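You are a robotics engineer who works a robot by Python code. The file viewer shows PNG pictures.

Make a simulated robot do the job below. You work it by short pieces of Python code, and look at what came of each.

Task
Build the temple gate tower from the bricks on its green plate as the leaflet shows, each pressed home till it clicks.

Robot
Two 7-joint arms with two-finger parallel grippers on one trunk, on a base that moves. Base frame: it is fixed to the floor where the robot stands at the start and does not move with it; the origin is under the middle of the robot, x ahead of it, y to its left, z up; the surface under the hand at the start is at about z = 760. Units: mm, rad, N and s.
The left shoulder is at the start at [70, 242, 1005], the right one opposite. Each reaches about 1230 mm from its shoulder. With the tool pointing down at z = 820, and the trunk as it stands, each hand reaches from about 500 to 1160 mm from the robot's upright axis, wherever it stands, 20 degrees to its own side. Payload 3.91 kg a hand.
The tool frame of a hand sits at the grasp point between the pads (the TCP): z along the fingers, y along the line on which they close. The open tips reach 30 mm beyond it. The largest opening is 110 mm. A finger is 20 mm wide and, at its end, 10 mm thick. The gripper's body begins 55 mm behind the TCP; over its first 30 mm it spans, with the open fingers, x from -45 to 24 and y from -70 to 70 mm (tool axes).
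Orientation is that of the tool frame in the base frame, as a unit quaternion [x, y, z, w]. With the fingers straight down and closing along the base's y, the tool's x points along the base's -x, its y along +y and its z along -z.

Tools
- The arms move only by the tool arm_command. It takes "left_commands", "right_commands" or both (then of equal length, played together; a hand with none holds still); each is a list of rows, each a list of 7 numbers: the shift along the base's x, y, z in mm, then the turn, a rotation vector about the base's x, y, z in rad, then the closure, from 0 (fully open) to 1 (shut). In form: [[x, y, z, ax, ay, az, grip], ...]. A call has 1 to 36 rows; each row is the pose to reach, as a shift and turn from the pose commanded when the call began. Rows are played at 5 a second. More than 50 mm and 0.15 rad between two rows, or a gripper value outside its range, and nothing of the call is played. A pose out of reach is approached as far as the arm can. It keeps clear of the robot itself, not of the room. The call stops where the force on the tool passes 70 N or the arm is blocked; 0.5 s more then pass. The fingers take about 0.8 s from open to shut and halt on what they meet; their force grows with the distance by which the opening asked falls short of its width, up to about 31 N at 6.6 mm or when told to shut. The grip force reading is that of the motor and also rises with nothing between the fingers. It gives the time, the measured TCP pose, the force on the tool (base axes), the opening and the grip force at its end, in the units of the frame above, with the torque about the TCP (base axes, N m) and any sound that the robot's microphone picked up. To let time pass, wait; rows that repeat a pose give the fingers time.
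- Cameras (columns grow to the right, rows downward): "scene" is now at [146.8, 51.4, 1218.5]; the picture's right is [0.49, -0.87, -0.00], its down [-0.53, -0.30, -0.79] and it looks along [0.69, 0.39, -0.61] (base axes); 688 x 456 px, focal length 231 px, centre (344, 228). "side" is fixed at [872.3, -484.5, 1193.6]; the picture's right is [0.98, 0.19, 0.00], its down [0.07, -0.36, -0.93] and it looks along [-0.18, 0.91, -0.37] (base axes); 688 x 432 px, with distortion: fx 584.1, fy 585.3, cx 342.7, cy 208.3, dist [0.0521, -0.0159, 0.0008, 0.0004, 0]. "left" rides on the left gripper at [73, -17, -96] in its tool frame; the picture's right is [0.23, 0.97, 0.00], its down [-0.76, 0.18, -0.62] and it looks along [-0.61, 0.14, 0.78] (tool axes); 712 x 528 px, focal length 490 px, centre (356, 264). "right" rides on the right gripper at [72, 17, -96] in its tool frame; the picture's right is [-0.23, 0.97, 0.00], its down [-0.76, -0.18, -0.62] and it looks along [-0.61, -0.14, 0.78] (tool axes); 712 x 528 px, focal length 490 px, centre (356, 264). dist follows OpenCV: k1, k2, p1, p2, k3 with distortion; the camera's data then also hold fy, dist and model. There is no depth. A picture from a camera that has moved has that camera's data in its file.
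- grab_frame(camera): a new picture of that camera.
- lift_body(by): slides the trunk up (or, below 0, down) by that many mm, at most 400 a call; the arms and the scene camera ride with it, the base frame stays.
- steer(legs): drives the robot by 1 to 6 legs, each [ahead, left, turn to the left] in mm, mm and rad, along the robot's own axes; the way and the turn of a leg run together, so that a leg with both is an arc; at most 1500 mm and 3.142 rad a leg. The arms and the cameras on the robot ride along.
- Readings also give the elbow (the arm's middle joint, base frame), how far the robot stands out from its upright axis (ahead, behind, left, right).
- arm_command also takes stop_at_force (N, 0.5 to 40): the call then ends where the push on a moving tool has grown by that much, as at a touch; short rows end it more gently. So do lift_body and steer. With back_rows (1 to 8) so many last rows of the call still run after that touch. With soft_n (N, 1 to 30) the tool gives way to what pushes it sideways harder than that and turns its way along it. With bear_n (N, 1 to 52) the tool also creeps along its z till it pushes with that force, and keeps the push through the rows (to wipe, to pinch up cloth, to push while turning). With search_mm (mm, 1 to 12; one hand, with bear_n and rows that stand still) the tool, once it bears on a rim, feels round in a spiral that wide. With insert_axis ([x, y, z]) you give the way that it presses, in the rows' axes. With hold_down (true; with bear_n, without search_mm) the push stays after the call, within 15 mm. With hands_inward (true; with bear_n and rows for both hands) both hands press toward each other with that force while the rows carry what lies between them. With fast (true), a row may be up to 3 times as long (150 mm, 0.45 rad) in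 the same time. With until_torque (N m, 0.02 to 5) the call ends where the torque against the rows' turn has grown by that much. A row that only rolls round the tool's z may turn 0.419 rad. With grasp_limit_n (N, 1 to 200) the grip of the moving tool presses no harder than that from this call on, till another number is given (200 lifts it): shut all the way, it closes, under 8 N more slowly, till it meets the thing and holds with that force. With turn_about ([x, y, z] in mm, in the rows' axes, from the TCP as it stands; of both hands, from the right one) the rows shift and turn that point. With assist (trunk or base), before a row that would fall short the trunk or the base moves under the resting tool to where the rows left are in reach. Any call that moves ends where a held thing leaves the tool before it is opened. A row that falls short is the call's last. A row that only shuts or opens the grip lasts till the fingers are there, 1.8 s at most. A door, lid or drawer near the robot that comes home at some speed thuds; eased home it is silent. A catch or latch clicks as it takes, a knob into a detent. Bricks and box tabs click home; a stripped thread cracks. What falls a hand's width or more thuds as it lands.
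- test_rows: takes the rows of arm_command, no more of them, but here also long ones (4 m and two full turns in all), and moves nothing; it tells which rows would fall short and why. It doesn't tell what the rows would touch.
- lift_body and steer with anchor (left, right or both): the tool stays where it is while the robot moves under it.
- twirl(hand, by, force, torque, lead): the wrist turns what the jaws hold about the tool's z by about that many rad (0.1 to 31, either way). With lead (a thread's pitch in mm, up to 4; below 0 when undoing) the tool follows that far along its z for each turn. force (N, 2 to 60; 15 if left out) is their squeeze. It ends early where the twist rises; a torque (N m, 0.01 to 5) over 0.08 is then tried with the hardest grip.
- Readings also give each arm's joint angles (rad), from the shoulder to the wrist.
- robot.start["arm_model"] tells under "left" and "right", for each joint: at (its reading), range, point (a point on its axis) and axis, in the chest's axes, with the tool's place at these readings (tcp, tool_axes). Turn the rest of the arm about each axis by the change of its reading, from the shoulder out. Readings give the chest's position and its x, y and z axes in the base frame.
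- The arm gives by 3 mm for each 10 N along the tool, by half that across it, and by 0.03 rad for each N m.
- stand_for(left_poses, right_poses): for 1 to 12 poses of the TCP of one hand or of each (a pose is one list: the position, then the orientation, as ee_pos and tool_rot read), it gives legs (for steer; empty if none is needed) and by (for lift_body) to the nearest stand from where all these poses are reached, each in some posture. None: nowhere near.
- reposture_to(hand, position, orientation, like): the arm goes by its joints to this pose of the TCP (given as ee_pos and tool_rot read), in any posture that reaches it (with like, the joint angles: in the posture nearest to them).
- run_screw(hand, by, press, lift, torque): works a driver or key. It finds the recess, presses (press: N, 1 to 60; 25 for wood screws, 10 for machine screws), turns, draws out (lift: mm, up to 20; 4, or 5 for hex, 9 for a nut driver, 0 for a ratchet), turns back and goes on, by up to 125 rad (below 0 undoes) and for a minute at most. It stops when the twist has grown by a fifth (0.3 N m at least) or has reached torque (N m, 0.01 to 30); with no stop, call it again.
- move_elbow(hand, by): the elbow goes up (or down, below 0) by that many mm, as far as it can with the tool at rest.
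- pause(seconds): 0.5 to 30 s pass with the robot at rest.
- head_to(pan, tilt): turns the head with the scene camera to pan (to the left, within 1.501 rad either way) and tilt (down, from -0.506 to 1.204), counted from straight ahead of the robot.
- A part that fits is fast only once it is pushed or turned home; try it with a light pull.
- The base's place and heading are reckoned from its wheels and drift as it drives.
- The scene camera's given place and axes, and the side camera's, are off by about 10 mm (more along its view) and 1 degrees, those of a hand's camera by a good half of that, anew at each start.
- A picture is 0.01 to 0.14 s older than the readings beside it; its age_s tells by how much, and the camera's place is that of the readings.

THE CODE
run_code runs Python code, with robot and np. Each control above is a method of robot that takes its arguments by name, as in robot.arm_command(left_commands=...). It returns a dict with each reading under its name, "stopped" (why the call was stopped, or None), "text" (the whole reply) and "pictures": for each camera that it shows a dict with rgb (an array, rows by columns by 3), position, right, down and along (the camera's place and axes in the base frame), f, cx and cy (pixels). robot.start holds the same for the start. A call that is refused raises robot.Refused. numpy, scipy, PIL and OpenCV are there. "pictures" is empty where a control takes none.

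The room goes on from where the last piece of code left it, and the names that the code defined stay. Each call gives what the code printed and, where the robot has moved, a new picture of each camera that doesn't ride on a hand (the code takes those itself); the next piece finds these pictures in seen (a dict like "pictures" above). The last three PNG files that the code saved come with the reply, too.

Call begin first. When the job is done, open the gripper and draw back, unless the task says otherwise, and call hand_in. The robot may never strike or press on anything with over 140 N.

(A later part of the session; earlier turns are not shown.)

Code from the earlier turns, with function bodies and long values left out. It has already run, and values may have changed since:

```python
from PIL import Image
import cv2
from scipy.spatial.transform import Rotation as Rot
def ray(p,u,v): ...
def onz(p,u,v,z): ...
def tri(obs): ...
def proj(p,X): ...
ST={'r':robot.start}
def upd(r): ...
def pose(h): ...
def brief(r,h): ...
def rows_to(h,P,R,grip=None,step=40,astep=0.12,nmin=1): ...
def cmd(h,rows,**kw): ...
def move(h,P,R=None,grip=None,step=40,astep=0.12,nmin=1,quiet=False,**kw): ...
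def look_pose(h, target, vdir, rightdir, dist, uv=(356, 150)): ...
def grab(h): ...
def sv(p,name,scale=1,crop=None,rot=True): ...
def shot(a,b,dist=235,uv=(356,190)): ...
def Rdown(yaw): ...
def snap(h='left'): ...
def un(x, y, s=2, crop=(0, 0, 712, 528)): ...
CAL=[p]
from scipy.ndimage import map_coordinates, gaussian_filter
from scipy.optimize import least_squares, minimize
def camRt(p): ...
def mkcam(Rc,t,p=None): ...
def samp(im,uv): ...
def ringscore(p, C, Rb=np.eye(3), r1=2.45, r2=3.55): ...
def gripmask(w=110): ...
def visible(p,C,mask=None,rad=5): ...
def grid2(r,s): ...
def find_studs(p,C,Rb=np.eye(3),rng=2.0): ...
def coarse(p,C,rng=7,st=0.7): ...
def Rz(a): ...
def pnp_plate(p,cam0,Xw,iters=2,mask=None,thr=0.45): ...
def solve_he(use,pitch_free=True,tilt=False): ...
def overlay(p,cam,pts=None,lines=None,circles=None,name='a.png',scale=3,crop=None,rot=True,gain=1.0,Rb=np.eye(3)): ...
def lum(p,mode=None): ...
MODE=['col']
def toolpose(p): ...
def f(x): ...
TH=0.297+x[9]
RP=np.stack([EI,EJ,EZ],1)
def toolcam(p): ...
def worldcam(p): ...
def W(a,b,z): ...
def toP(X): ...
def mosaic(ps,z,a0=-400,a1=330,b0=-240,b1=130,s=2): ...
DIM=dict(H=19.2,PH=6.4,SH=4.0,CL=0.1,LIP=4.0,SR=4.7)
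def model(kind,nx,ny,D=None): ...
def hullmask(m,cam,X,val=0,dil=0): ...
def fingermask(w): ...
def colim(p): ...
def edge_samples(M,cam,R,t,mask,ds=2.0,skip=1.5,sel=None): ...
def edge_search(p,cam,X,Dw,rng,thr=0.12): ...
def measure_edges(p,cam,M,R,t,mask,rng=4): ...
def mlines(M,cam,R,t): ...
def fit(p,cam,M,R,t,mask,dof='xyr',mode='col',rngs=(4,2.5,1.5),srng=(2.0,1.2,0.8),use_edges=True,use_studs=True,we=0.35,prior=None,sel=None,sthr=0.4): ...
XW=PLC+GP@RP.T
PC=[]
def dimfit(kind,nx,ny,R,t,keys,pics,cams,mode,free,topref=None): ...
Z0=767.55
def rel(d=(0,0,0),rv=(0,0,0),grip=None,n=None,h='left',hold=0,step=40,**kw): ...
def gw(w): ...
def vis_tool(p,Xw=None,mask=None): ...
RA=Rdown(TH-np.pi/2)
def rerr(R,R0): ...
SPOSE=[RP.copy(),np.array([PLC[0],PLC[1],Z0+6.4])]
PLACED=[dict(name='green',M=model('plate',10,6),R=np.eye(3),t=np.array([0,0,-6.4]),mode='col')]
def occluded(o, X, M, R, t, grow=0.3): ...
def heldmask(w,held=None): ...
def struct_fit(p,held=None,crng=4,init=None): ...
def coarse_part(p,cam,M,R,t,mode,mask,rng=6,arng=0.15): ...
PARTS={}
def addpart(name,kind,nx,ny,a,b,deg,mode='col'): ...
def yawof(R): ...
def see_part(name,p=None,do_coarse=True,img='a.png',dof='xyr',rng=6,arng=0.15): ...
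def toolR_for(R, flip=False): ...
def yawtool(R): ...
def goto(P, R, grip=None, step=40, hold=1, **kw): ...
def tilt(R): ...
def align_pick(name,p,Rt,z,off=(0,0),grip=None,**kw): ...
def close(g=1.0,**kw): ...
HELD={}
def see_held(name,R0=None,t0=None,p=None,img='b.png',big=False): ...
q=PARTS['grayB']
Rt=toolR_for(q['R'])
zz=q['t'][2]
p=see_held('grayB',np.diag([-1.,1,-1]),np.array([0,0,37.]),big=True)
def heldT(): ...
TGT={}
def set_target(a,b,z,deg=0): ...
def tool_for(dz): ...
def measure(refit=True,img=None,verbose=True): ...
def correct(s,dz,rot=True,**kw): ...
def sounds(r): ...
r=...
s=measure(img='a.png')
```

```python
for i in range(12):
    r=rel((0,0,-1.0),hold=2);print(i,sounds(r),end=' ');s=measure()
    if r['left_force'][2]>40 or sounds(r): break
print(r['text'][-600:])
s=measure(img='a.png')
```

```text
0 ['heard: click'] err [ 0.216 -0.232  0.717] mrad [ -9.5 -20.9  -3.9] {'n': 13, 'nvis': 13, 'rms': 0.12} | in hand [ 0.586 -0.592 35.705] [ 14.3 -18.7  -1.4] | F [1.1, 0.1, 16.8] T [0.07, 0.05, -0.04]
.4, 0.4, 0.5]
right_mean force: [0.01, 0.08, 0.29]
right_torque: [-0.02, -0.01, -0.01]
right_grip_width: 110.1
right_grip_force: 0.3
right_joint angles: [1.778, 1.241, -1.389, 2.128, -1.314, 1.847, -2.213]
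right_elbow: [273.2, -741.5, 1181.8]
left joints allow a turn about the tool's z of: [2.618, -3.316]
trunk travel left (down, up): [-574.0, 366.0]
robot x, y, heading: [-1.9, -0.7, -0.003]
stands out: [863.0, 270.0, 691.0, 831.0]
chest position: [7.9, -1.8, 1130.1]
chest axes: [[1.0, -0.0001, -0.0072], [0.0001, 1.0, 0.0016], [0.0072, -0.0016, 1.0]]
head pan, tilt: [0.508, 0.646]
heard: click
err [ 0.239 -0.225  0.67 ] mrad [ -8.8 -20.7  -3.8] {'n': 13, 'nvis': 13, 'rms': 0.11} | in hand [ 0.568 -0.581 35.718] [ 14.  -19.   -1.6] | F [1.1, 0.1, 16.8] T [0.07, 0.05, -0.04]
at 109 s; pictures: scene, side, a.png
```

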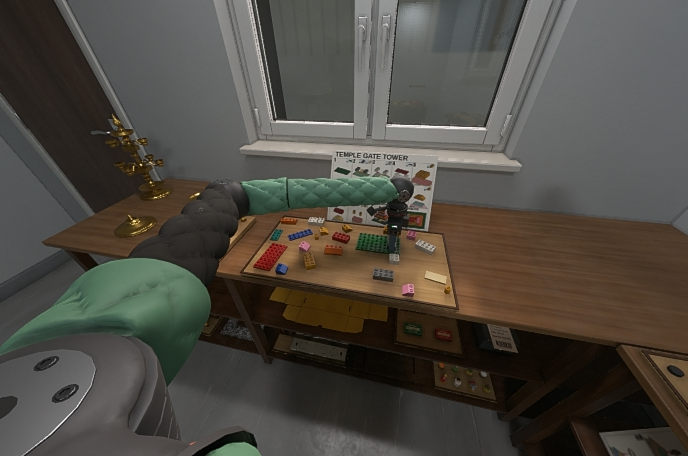

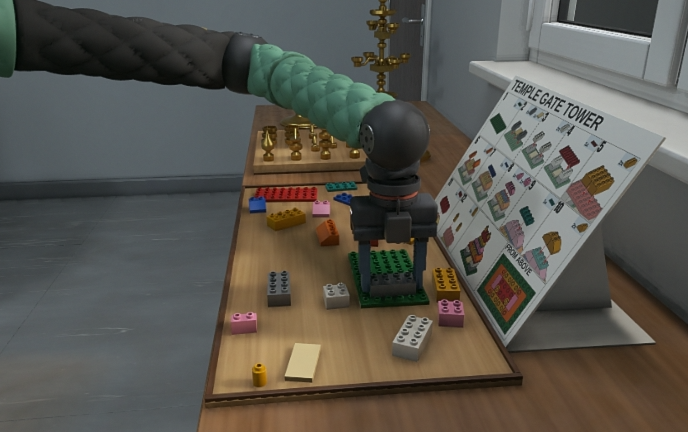

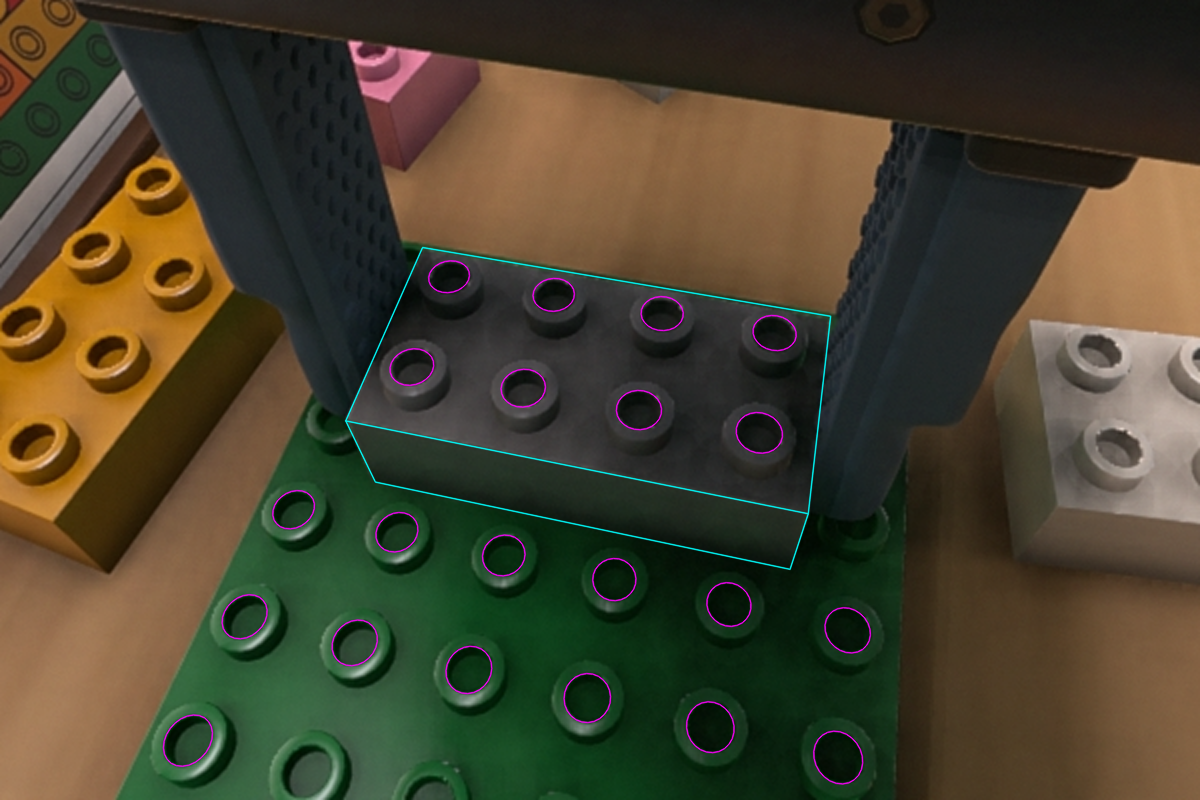

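```python
for i in range(2):
    r=rel((0,0,-2.0),hold=2);print(i,sounds(r),end=' ');s=measure()
def unload():
    for i in range(4):
        F=ST['r'].get('left_mean force',ST['r']['left_force'])[2]
        if F<4.5: break
        r=rel((0,0,(F-2)*0.36),hold=2)
    print('unloaded',ST['r']['left_force'],sounds(ST['r']))
unload();s=measure()
r=rel(grip=gw(76),hold=2);print(sounds(r))
r=rel((0,0,35),step=18,hold=2);print(sounds(r))
def check(name,add=True,img='a.png',p=None):
    q=PARTS[name];p=p or snap();ent=dict(name=name,M=q['M'],R=TGT['R'].copy(),t=TGT['t'].copy(),mode=q['mode'])
    if add:
        PLACED[:]=[e for e in PLACED if e['name']!=name]+[ent]
    keep=PLACED[:]
    hid=dict(ent);hid['M']=dict(q['M']);
    s=struct_fit(p)
    R,t,info=fit(p,s['cam'],q['M'],ent['R'],ent['t'],fingermask(p['w']),'all',q['mode'],prior=[2,2,2,.03,.03,.03])
    print('seat',name,t-ent['t'],tilt(R@ent['R'].T),info,s['info'],s['per'])
    P,Rt=toolpose(p);Rs=Rt@s['R'].T;ts=P-Rt@s['R'].T@s['P']
    print('plate now at',toP(P-RP@Rz(np.radians(yawof(Rs)))@s['P']),'yaw',round(yawof(Rs),2))
    if img: overlay(p,s['cam'],lines=mlines(q['M'],s['cam'],ent['R'],ent['t']),circles=s['X'],name=img,scale=2,crop=(60,0,660,400),gain=1.3)
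    return s
s=check('grayB')
```

```text
0 [] err [ 0.198 -0.229  0.757] mrad [ -8.9 -20.7  -4. ] {'n': 13, 'nvis': 13, 'rms': 0.1} | in hand [ 0.607 -0.582 35.649] [ 13.7 -18.7  -1.4] | F [-2.5, 1.7, 20.8] T [0.06, 0.1, -0.02]
1 [] err [ 0.235 -0.217  0.679] mrad [ -8.6 -21.2  -3.7] {'n': 13, 'nvis': 13, 'rms': 0.13} | in hand [ 0.565 -0.566 35.732] [ 12.8 -19.1  -1.9] | F [-0.6, 1.2, 26.1] T [-0.02, 0.14, 0.01]
unloaded [0.1, 1.9, 2.6] []
err [ 0.23  -0.198  0.722] mrad [ -7.6 -21.9  -3.1] {'n': 13, 'nvis': 13, 'rms': 0.12} | in hand [ 0.57  -0.562 35.688] [ 12.3 -19.5  -2.1] | F [0.1, 1.9, 2.6] T [-0.02, -0.04, 0.03]
[]
[]
seat grayB [ 0.114 -0.076  0.668] [  1.6 -14.7   0.6] {'ns': 8, 'ne': 129, 'rs': 0.32, 're': 0.17} {'n': 19, 'nvis': 19, 'rms': 0.18} {'green': (11, [0.0, 0.07]), 'grayB': (8, [0.0, -0.06])}
plate now at [  0.784   1.024 773.669] yaw -0.11
at 114 s; pictures: scene, side, a.png
```

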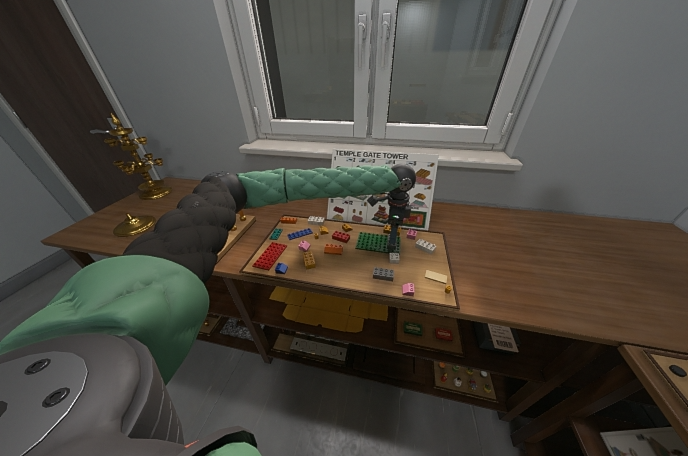

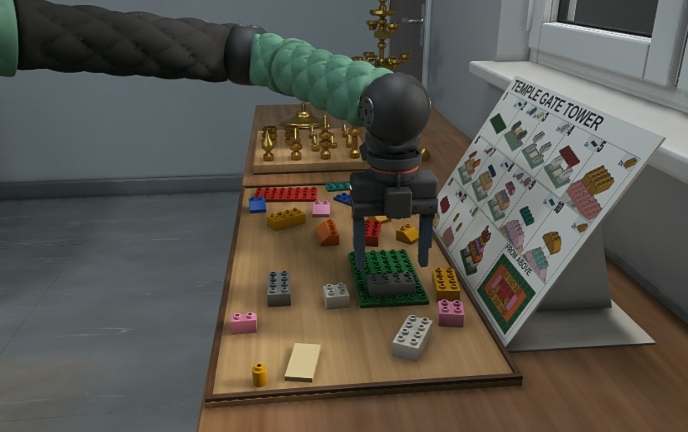

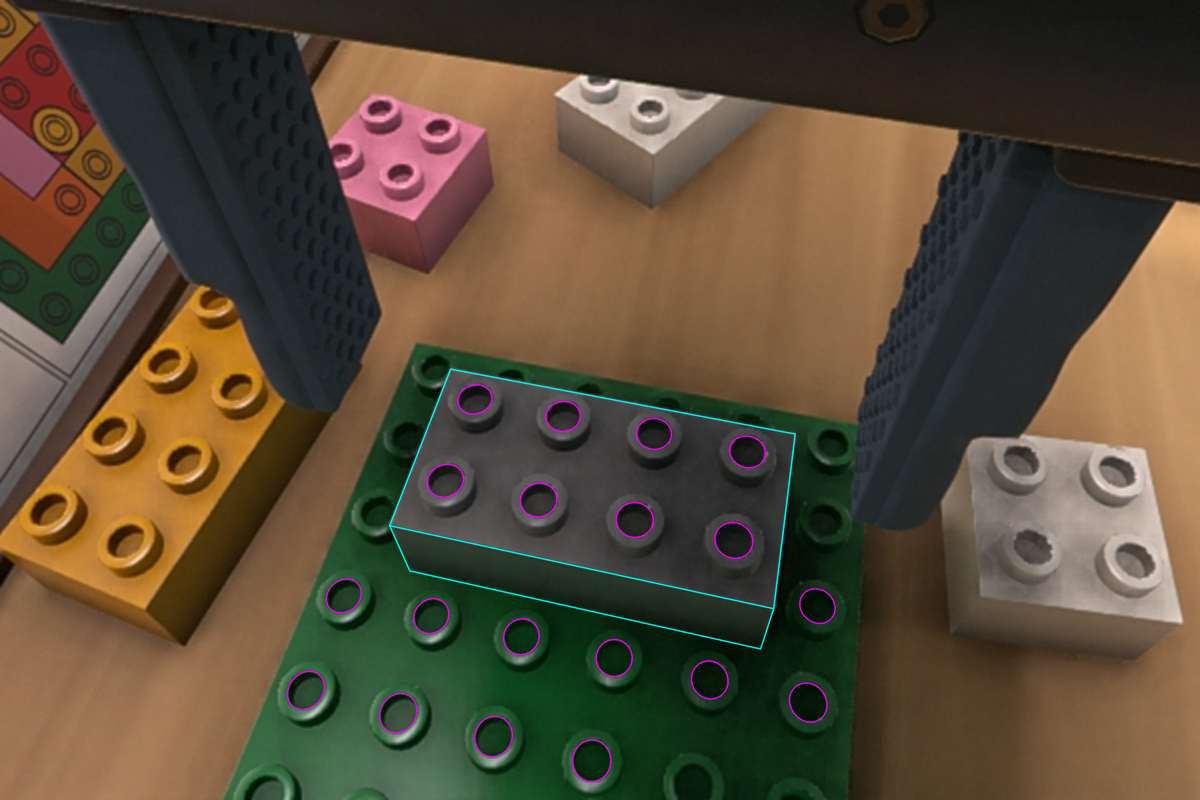

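```python
_find0=find_studs
AN2=np.arange(32)*2*np.pi/32; CIRC2=np.stack([np.cos(AN2),np.sin(AN2),0*AN2],1)
RADS=[]
def find_studs(p,C,Rb=np.eye(3),rng=2.0):
    F,sc=_find0(p,C,Rb,rng)
    k='E'+MODE[0]
    if k not in p:
        a=p['rgb'].astype(float);v=a.mean(2) if MODE[0]=='gray' else np.maximum(a.max(2)-0.8*a.min(2),0)
        p[k]=gaussian_filter(v,0.5)
    L=p[k];rr=np.arange(2.0,3.9,0.05);c=CIRC2@Rb.T;out=[]
    for f0 in F:
        f=f0.copy()
        for it in range(2):
            X=f+c[:,None,:]*rr[None,:,None];pr=samp(L,proj(p,X.reshape(-1,3)).reshape(32,len(rr),2))
            g=pr[:,6:]-pr[:,:-6];rg=rr[3:-3];gm=g.max(1,keepdims=True)
            w=np.maximum(g-0.7*gm,0)+1e-9;r=(w*rg).sum(1)/w.sum(1)
            wt=np.clip(gm[:,0]/max(np.median(gm),1e-3),0,1)*((g.argmax(1)>0)&(g.argmax(1)<len(rg)-1))
            A=np.c_[CIRC2[:,:2],np.ones(32)];w2=wt.copy()
            for j in range(4):
                x=np.linalg.solve(A.T@(A*w2[:,None])+np.diag([.01,.01,1]),A.T@((r-2.92)*w2));e=r-2.92-A@x;w2=wt/(1+(e/0.1)**2)
            f=f+Rb@np.array([x[0],x[1],0])
        RADS.append(2.92+x[2])
        out.append(f if np.linalg.norm(f-f0)<0.6 else f0)
    return np.array(out),sc
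MODE[0]='col'
print([round(pnp_plate(p,c,XW,2)[3],3) for p,c in zip(CAL[:8],PC[:8])],np.median(RADS))
def seat_by_studs(name,p):
    ent=[e for e in PLACED if e['name']==name][0];M=ent['M'];sv_=M['studs'];M2=dict(M)
    s0=struct_fit(p);own=np.array([np.min(np.linalg.norm(sv_@ent['R'].T+ent['t']-x,axis=1))<0.1 for x in s0['X']]) if len(sv_) else np.zeros(len(s0['X']),bool)
    Rc,tc=camRt(s0['cam'])
    f=lambda x:(proj(mkcam(Rot.from_rotvec(x[:3]).as_matrix()@Rc,tc+x[3:6]),s0['X']+own[:,None]*[0,0,x[6]])-s0['uv']).ravel()
    o=least_squares(f,np.zeros(7),loss='soft_l1',f_scale=0.2)
    sd=np.sqrt(np.linalg.pinv(o.jac.T@o.jac)[6,6])*0.12
    print(name,'height over seat by studs',o.x[6].round(2),'+-',sd.round(2),int(own.sum()),s0['info'])
    return s0
seat_by_studs('grayB',snap())
goto(W(20,0,870),RA,gw(110),hold=2);p=snap();seat_by_studs('grayB',p);check('grayB',p=p,img=None)
goto(W(20,0,870),Rdown(TH),hold=2);p=snap();seat_by_studs('grayB',p);s=check('grayB',p=p,img=None)
overlay(p,s['cam'],lines=mlines(PARTS['grayB']['M'],s['cam'],TGT['R'],TGT['t']),name='a.png',scale=5,crop=(170,40,420,260),gain=2)
```

```text
[np.float64(0.078), np.float64(0.115), np.float64(0.113), np.float64(0.099), np.float64(0.111), np.float64(0.09), np.float64(0.075), np.float64(0.108)] 2.896997590219408
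grayB height over seat by studs 0.14 +- 0.06 8 {'n': 19, 'nvis': 19, 'rms': 0.14}
grayB height over seat by studs 0.12 +- 0.05 8 {'n': 31, 'nvis': 31, 'rms': 0.12}
seat grayB [ 0.3   -0.055  0.604] [  1.1 -19.9  -0.7] {'ns': 8, 'ne': 126, 'rs': 0.31, 're': 0.21} {'n': 31, 'nvis': 31, 'rms': 0.12} {'green': (23, [-0.03, 0.02]), 'grayB': (8, [0.1, -0.07])}
plate now at [  0.72    1.157 773.539] yaw -0.13
grayB height over seat by studs 0.1 +- 0.08 8 {'n': 52, 'nvis': 52, 'rms': 0.12}
seat grayB [-0.054  0.048  0.45 ] [ 5.9  1.6 -0.5] {'ns': 8, 'ne': 119, 'rs': 0.24, 're': 0.28} {'n': 52, 'nvis': 52, 'rms': 0.12} {'green': (44, [-0.01, 0.0]), 'grayB': (8, [0.06, -0.03])}
plate now at [  0.601   1.364 772.218] yaw -0.05
at 118 s; pictures: scene, side, a.png
```

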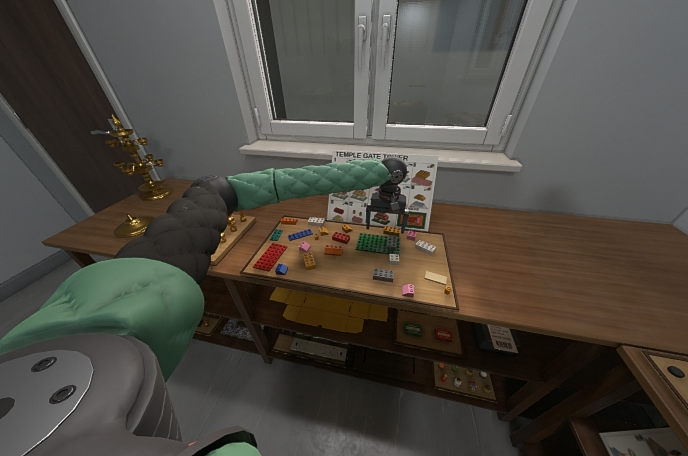

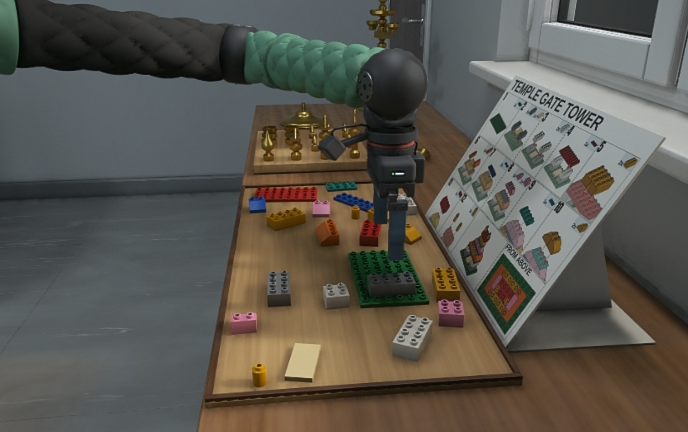

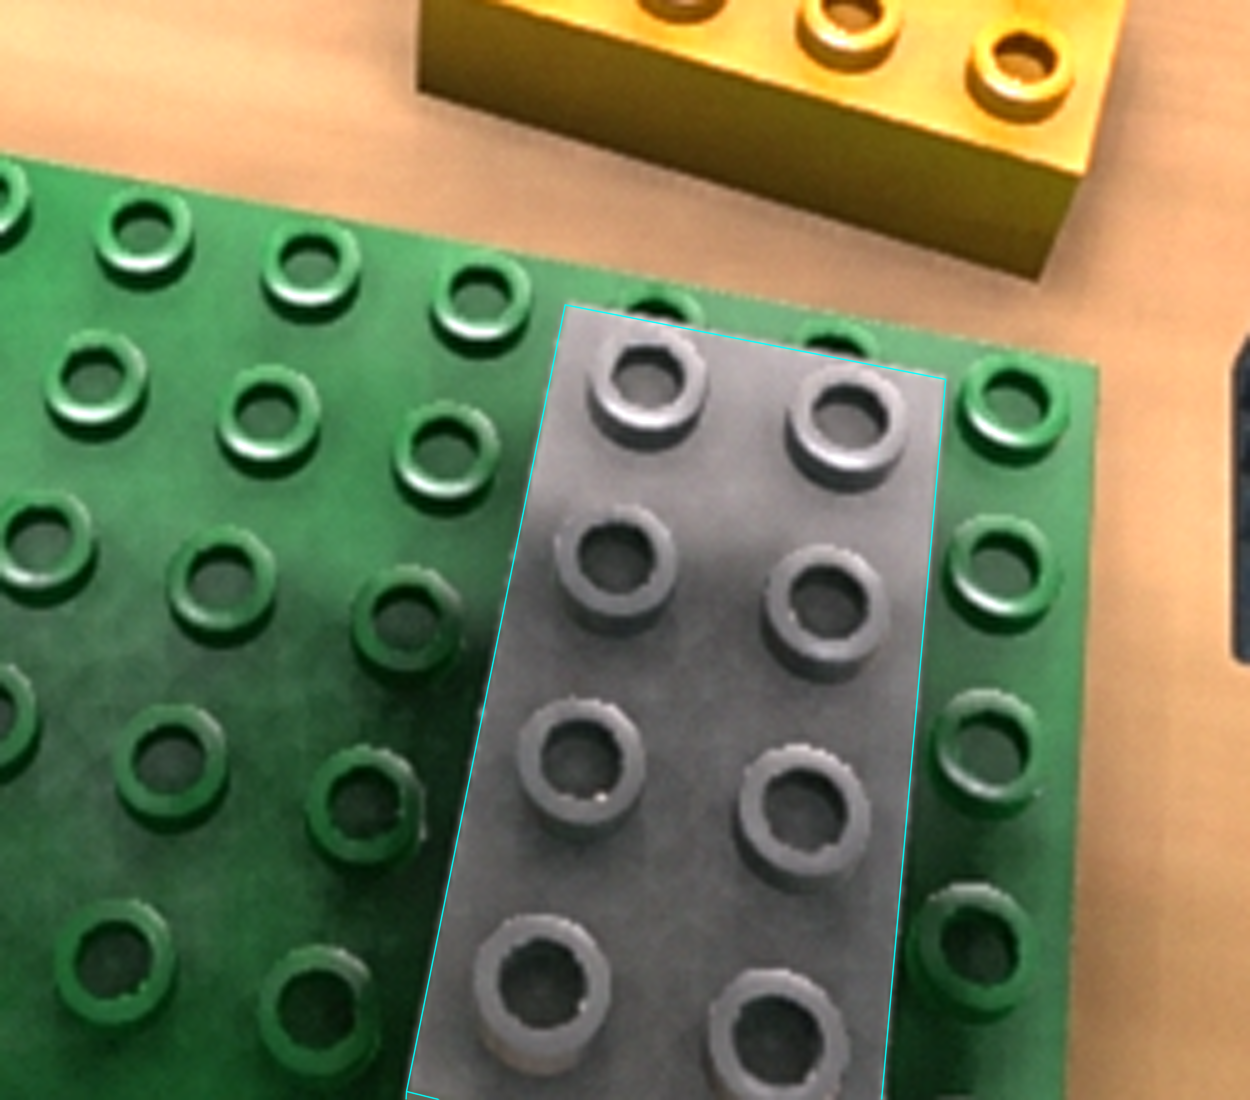

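```python
def colim(p):
    if 'C2' not in p:
        a=p['rgb'].astype(np.float32)/20; p['C2']=cv2.GaussianBlur(a,(0,0),0.7)
    return p['C2']
for cl in (0.25,0.15,0.05):
    DIM['CL']=cl;M=model('brick',2,4)
    R,t,info=fit(p,s['cam'],M,TGT['R'],TGT['t'],fingermask(110),'all','gray',prior=[2,2,2,.03,.03,.03]);print(cl,t,tilt(R),info)
DIM['CL']=0.1
for q in PARTS.values(): q['M']=model(q['M']['kind'],q['M']['nx'],q['M']['ny'])
q=PARTS['tile']
goto(q['t']*[1,1,0]+[0,0,860],Rdown(TH-0.2),gw(76),hold=2)
p=see_part('tile')
Image.fromarray(mosaic([p],Z0+6.4,120,290,-210,-60,6)).save('b.png')
```

```text
0.25 [47.965  0.103  0.335] [ 6.5  1.1 -0.5] {'ns': 8, 'ne': 119, 'rs': 0.22, 're': 0.24}
0.15 [47.989  0.382 -0.279] [ 8.3  1.4 -0.3] {'ns': 8, 'ne': 118, 'rs': 0.17, 're': 0.2}
0.05 [48.012  0.666 -0.907] [ 9.6  1.8 -0. ] {'ns': 8, 'ne': 118, 'rs': 0.19, 're': 0.17}
tile at [ 193.608 -129.312  767.55 ] yaw 77.78 score None {'ns': 0, 'ne': 126, 'rs': 0, 're': 0.29} in tool [-2.393  2.18  94.108]
at 120 s; pictures: scene, side, a.png, b.png
```

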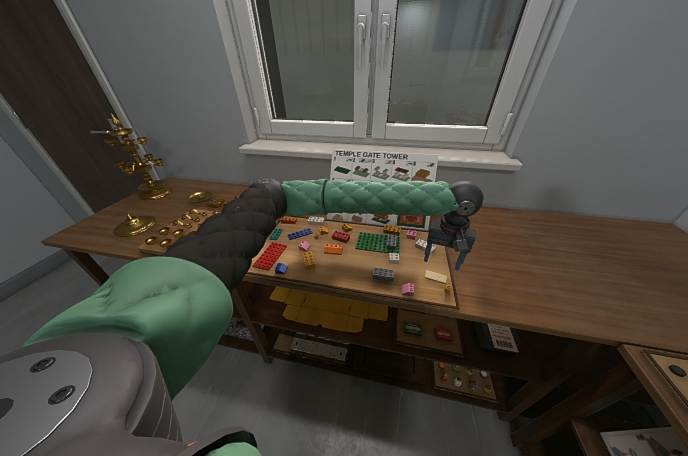

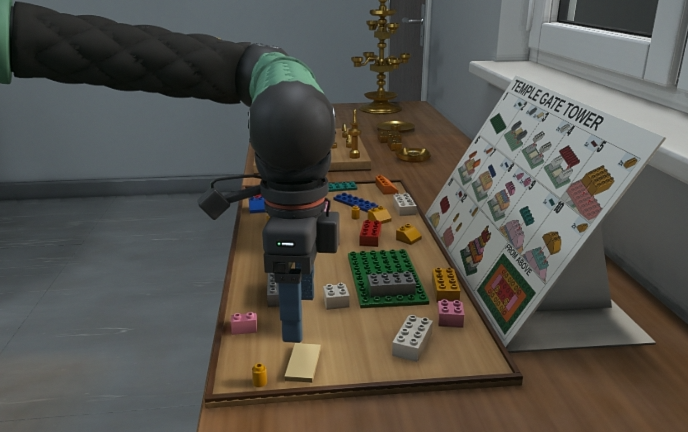

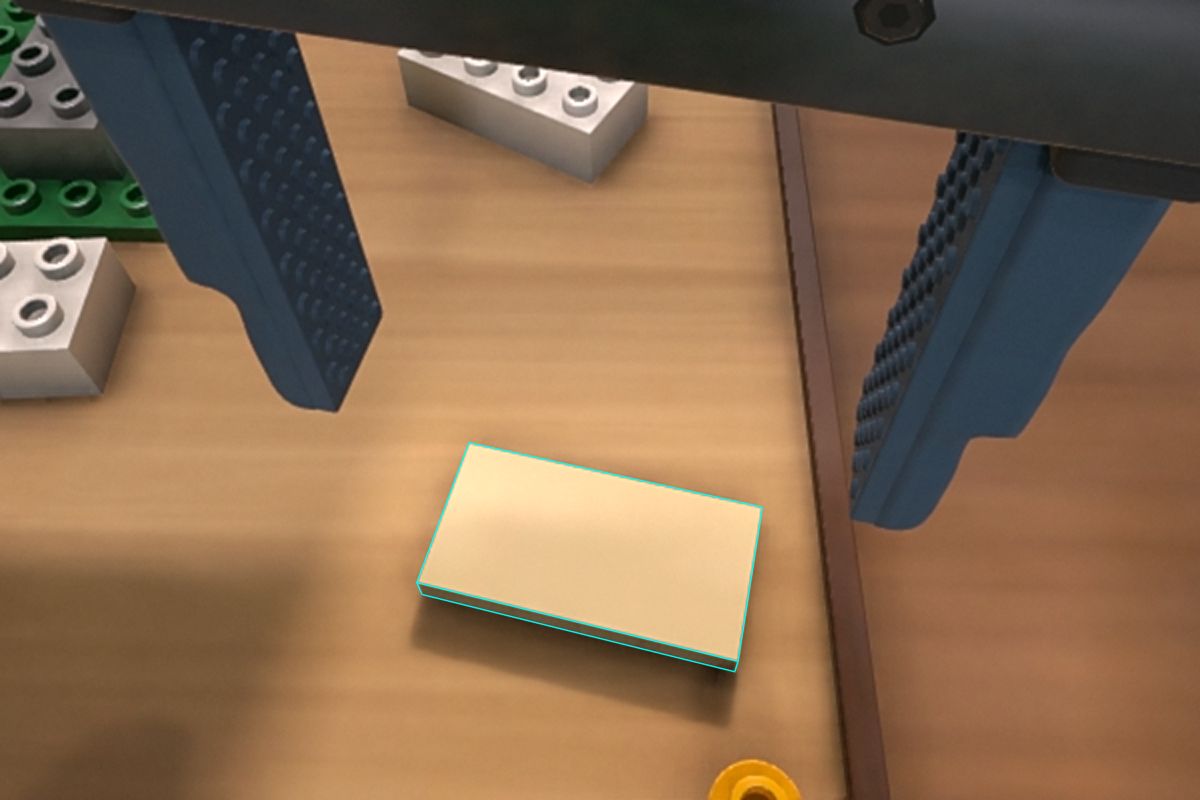

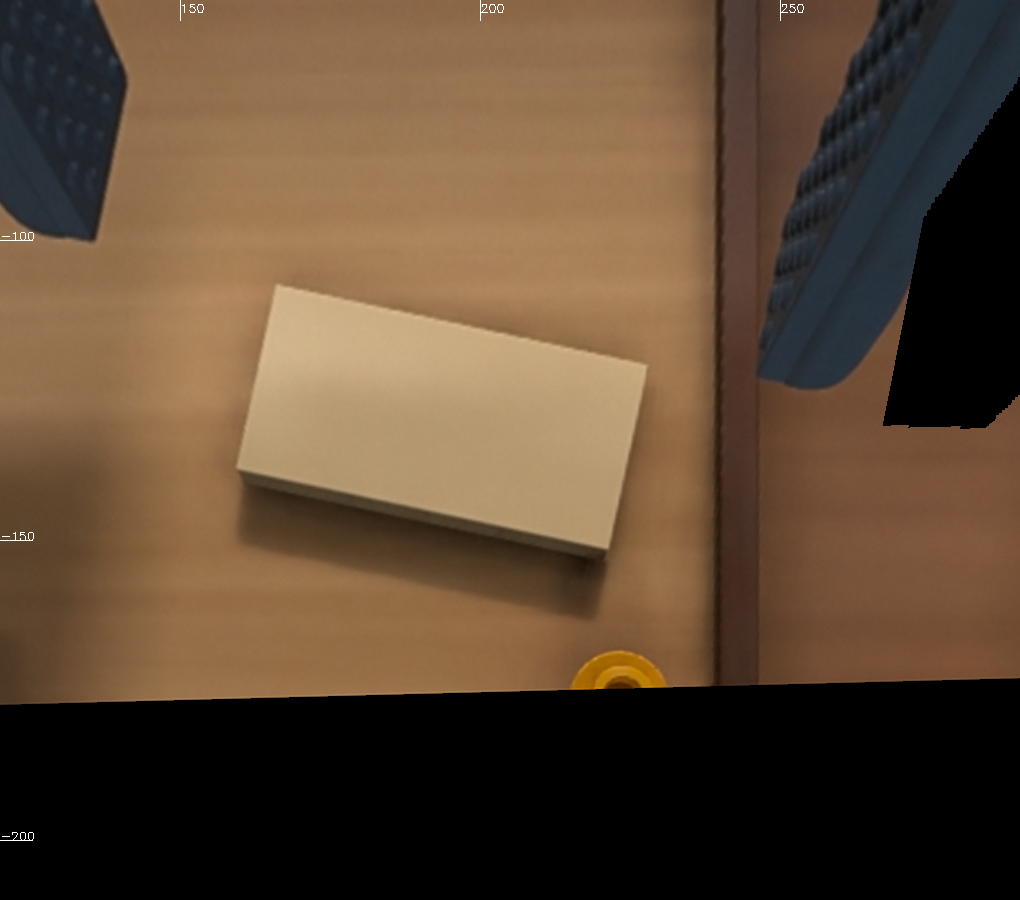

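```python
DIM['CL']=0.2
for q in list(PARTS.values())+PLACED: q['M']=model(q['M']['kind'],q['M']['nx'],q['M']['ny'])
GX=np.array([[0,-1,0],[-1,0,0],[0,0,-1.]])   # tool in part frame, closing along the part's x, camera in front
GY=np.diag([-1.,1,-1])                        # closing along the part's y, camera at -x
q=PARTS['tile'];q['R']=q['R']@Rz(np.pi);Rt=q['R']@GX;print(yawtool(Rt))
goto(q['t']*[1,1,0]+[0,0,850],Rt,gw(46),hold=2)
p=see_part('tile',img=None)
align_pick('tile',p,Rt,812)
p=see_part('tile',dof='xyzr');print(toP(toolpose(p)[0]))
```

```text
-0.21320495356542501
tile at [ 193.452 -130.293  767.55 ] yaw -102.03 score None {'ns': 0, 'ne': 111, 'rs': 0, 're': 0.26} in tool [ 0.312  0.546 83.396]
tile at [ 193.371 -128.957  768.2  ] yaw -102.16 score None {'ns': 0, 'ne': 110, 'rs': 0, 're': 0.2} in tool [ 0.46   0.027 43.387]
[ 193.978 -129.137  811.585]
at 124 s; pictures: scene, side, a.png
```

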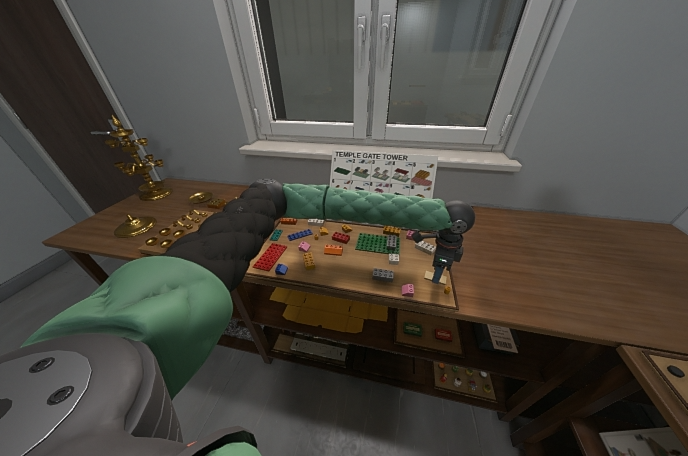

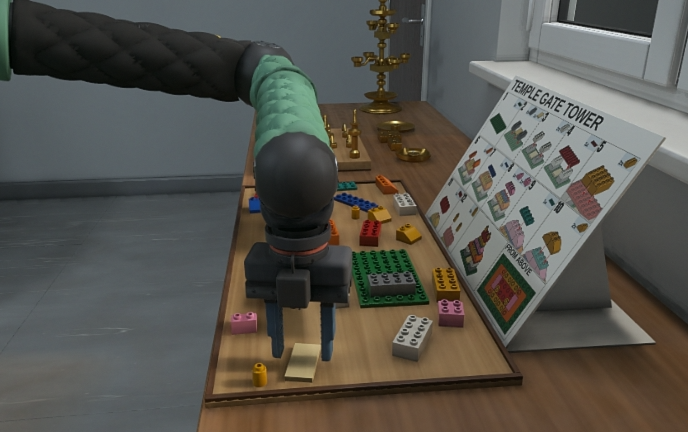

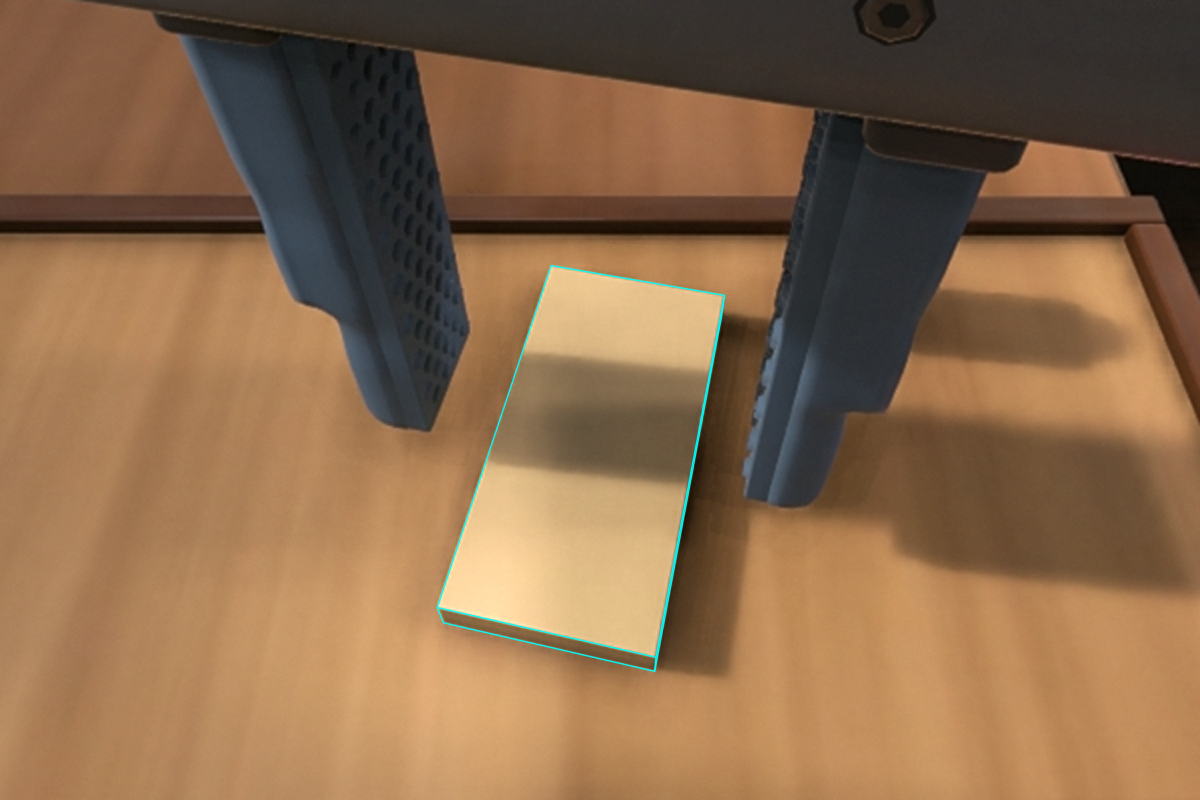

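```python
align_pick('tile',p,Rt,767.9+32.0,step=6,stop_at_force=5)
p=see_part('tile',dof='xyzr',img=None);print(toP(toolpose(p)[0]))
r=close()
r=rel((0,0,20),step=7,hold=1);r=rel((0,0,50),step=20,hold=1);brief(r,'left')
p=see_held('tile',GX.T,np.array([0,0,32.]),big=True)
```

```text
tile at [ 193.642 -129.411  766.961] yaw -102.14 score None {'ns': 0, 'ne': 110, 'rs': 0, 're': 0.26} in tool [ 0.129 -0.217 32.005]
[ 193.732 -129.264  798.966]
grip 30.9 31.3 [0.1, 0.3, 0.1] None
t 127.8 left pos [718.6, 54.0, 869.7] q [0.676, 0.737, 0.0, 0.0] F [0.9, 1.2, 0.3] T [0.0, 0.0, 0.04] w 30.9 gf 30.6 stop None {}
held tile t [-0.28  -0.099 32.128] rot(mrad) [ 4.2 -9.3 -2.5] {'ns': 0, 'ne': 77, 'rs': 0, 're': 0.1}
at 128 s; pictures: scene, side, b.png
```

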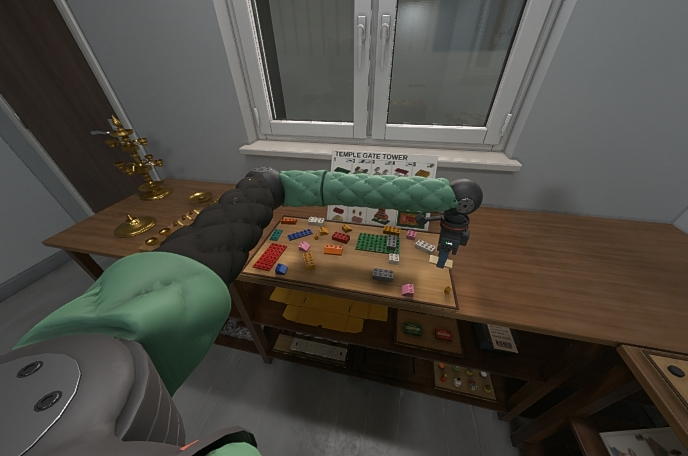

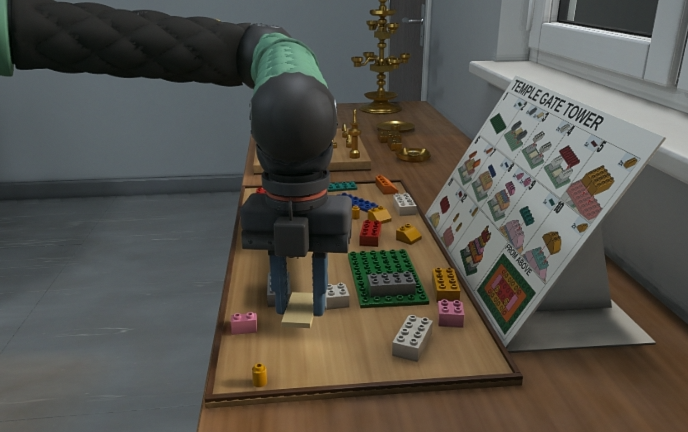

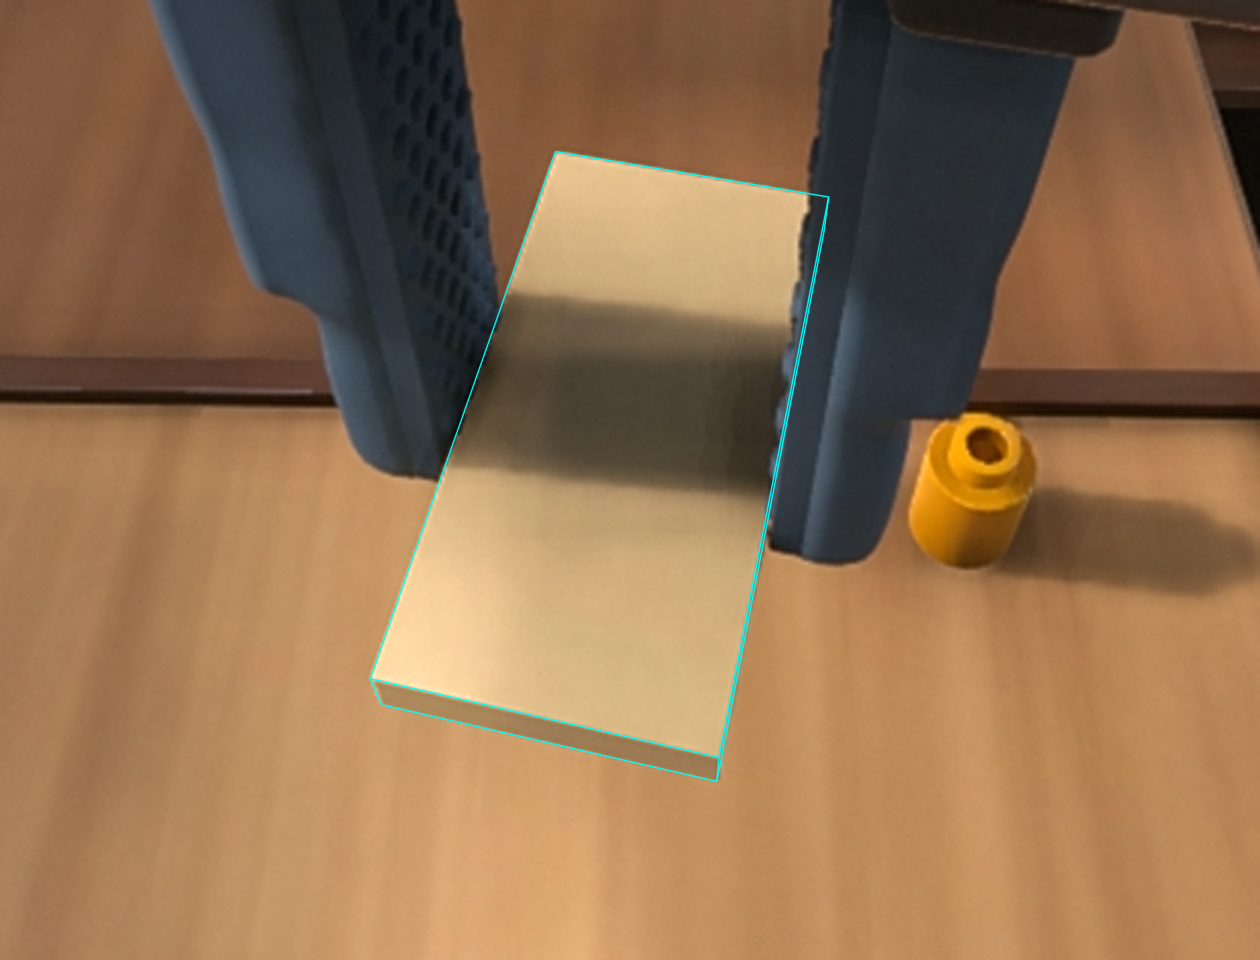

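```python
SPOSE[1]=SPOSE[1]+RP@np.array([0.7,1.0,0])
set_target(0,0,0)
goto(*tool_for(50),hold=2);s=measure()
correct(s,15,rot=(0.5,0.5,1));s=measure()
correct(s,7,rot=(0.5,0.5,1));s=measure()
correct(s,5.5,rot=(0,0,1));s=measure(img='a.png')
```

```text
err [-0.858  0.505 51.205] mrad [-13.3  13.5   8.2] {'n': 28, 'nvis': 28, 'rms': 0.14} | in hand [ 0.411 -0.578 30.833] [-5.2  7.5 -3.4] | F [-0.4, -0.2, 0.0] T [0.0, 0.02, -0.02]
err [-0.223  0.297 15.271] mrad [-11.9   9.    0.7] {'n': 22, 'nvis': 22, 'rms': 0.14} | in hand [ 0.412 -0.473 30.811] [-7.9  8.2 -5.5] | F [0.0, -0.4, 0.3] T [0.02, 0.01, 0.03]
err [1.017 0.193 5.929] mrad [ 4.2 -1.9 -0.5] {'n': 24, 'nvis': 24, 'rms': 0.17} | in hand [ 0.311 -0.438 31.046] [-2.9  2.  -4.2] | F [0.4, 0.9, 0.0] T [-0.03, -0.02, -0.03]
err [-0.004 -0.54   5.498] mrad [11.5  7.2 -0.5] {'n': 23, 'nvis': 23, 'rms': 0.17} | in hand [ 0.254 -0.371 31.261] [-11.3  -4.9  -3.8] | F [-0.6, 0.3, -0.1] T [-0.01, 0.02, 0.01]
at 133 s; pictures: scene, side, a.png
```

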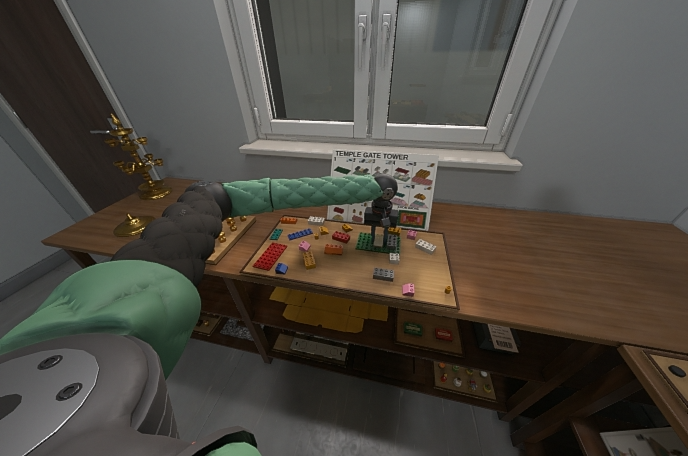

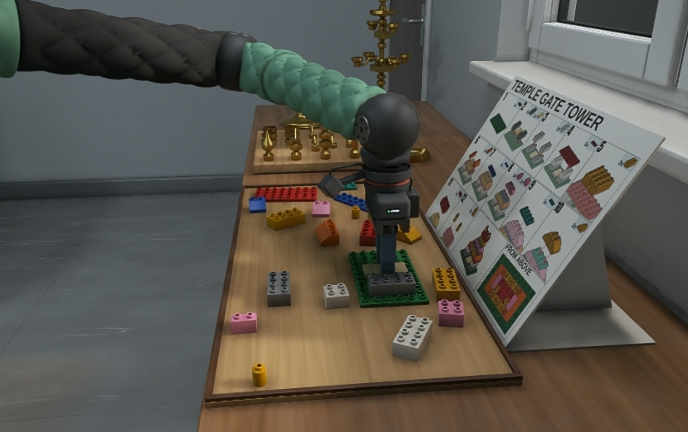

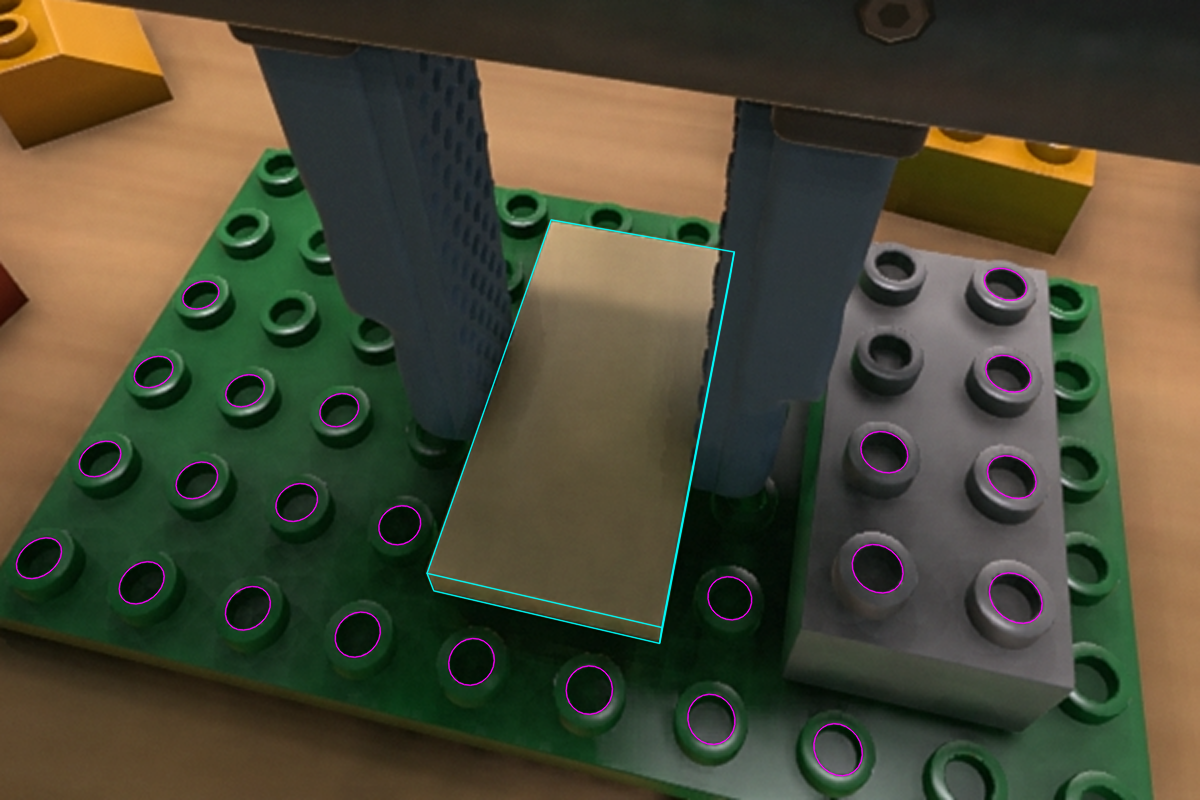

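```python
r=rel(SPOSE[0]@np.array([0,0.4,-1.0]),hold=2);s=measure()
for i in range(10):
    r=rel((0,0,-1.0),hold=2);print(i,sounds(r),end=' ');s=measure()
    if r['left_force'][2]>10 or sounds(r): break
s=measure(img='a.png')
```

```text
err [ 0.016 -0.052  4.583] mrad [ 8.8  4.7 -0.7] {'n': 24, 'nvis': 24, 'rms': 0.15} | in hand [ 0.247 -0.378 31.229] [-8.9 -2.7 -3.9] | F [0.1, 1.0, 0.7] T [-0.03, -0.01, 0.0]
0 [] err [0.06  0.014 3.841] mrad [7.3 2.3 1. ] {'n': 24, 'nvis': 24, 'rms': 0.17} | in hand [ 0.268 -0.396 31.185] [-6.4 -2.  -4. ] | F [-0.2, 0.6, 1.6] T [-0.05, 0.02, 0.02]
1 [] err [0.059 0.017 3.821] mrad [6.8 2.1 1. ] {'n': 24, 'nvis': 24, 'rms': 0.16} | in hand [ 0.259 -0.393 31.197] [-6.2 -2.  -3.9] | F [-0.8, -0.3, 4.3] T [0.02, 0.02, -0.01]
2 [] err [0.051 0.026 3.743] mrad [6.1 1.3 1. ] {'n': 24, 'nvis': 24, 'rms': 0.19} | in hand [ 0.25  -0.387 31.209] [-5.2 -2.  -4. ] | F [-1.3, -0.4, 5.8] T [0.02, 0.07, 0.03]
3 [] err [ 0.053 -0.001  3.697] mrad [8.1 2.8 1. ] {'n': 24, 'nvis': 24, 'rms': 0.18} | in hand [ 0.26  -0.388 31.186] [-6.7 -1.6 -3.9] | F [1.0, 1.2, 7.0] T [0.04, 0.0, 0.02]
4 [] err [ 0.058 -0.007  3.647] mrad [8.8 2.1 1. ] {'n': 24, 'nvis': 24, 'rms': 0.19} | in hand [ 0.258 -0.385 31.192] [-6.3 -1.7 -3.9] | F [1.3, 2.2, 10.6] T [0.02, 0.05, -0.06]
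err [ 0.055 -0.007  3.64 ] mrad [8.7 2.4 1.1] {'n': 24, 'nvis': 24, 'rms': 0.19} | in hand [ 0.255 -0.382 31.199] [-6.5 -1.8 -3.9] | F [1.3, 2.2, 10.6] T [0.02, 0.05, -0.06]
at 138 s; pictures: scene, side, a.png
```

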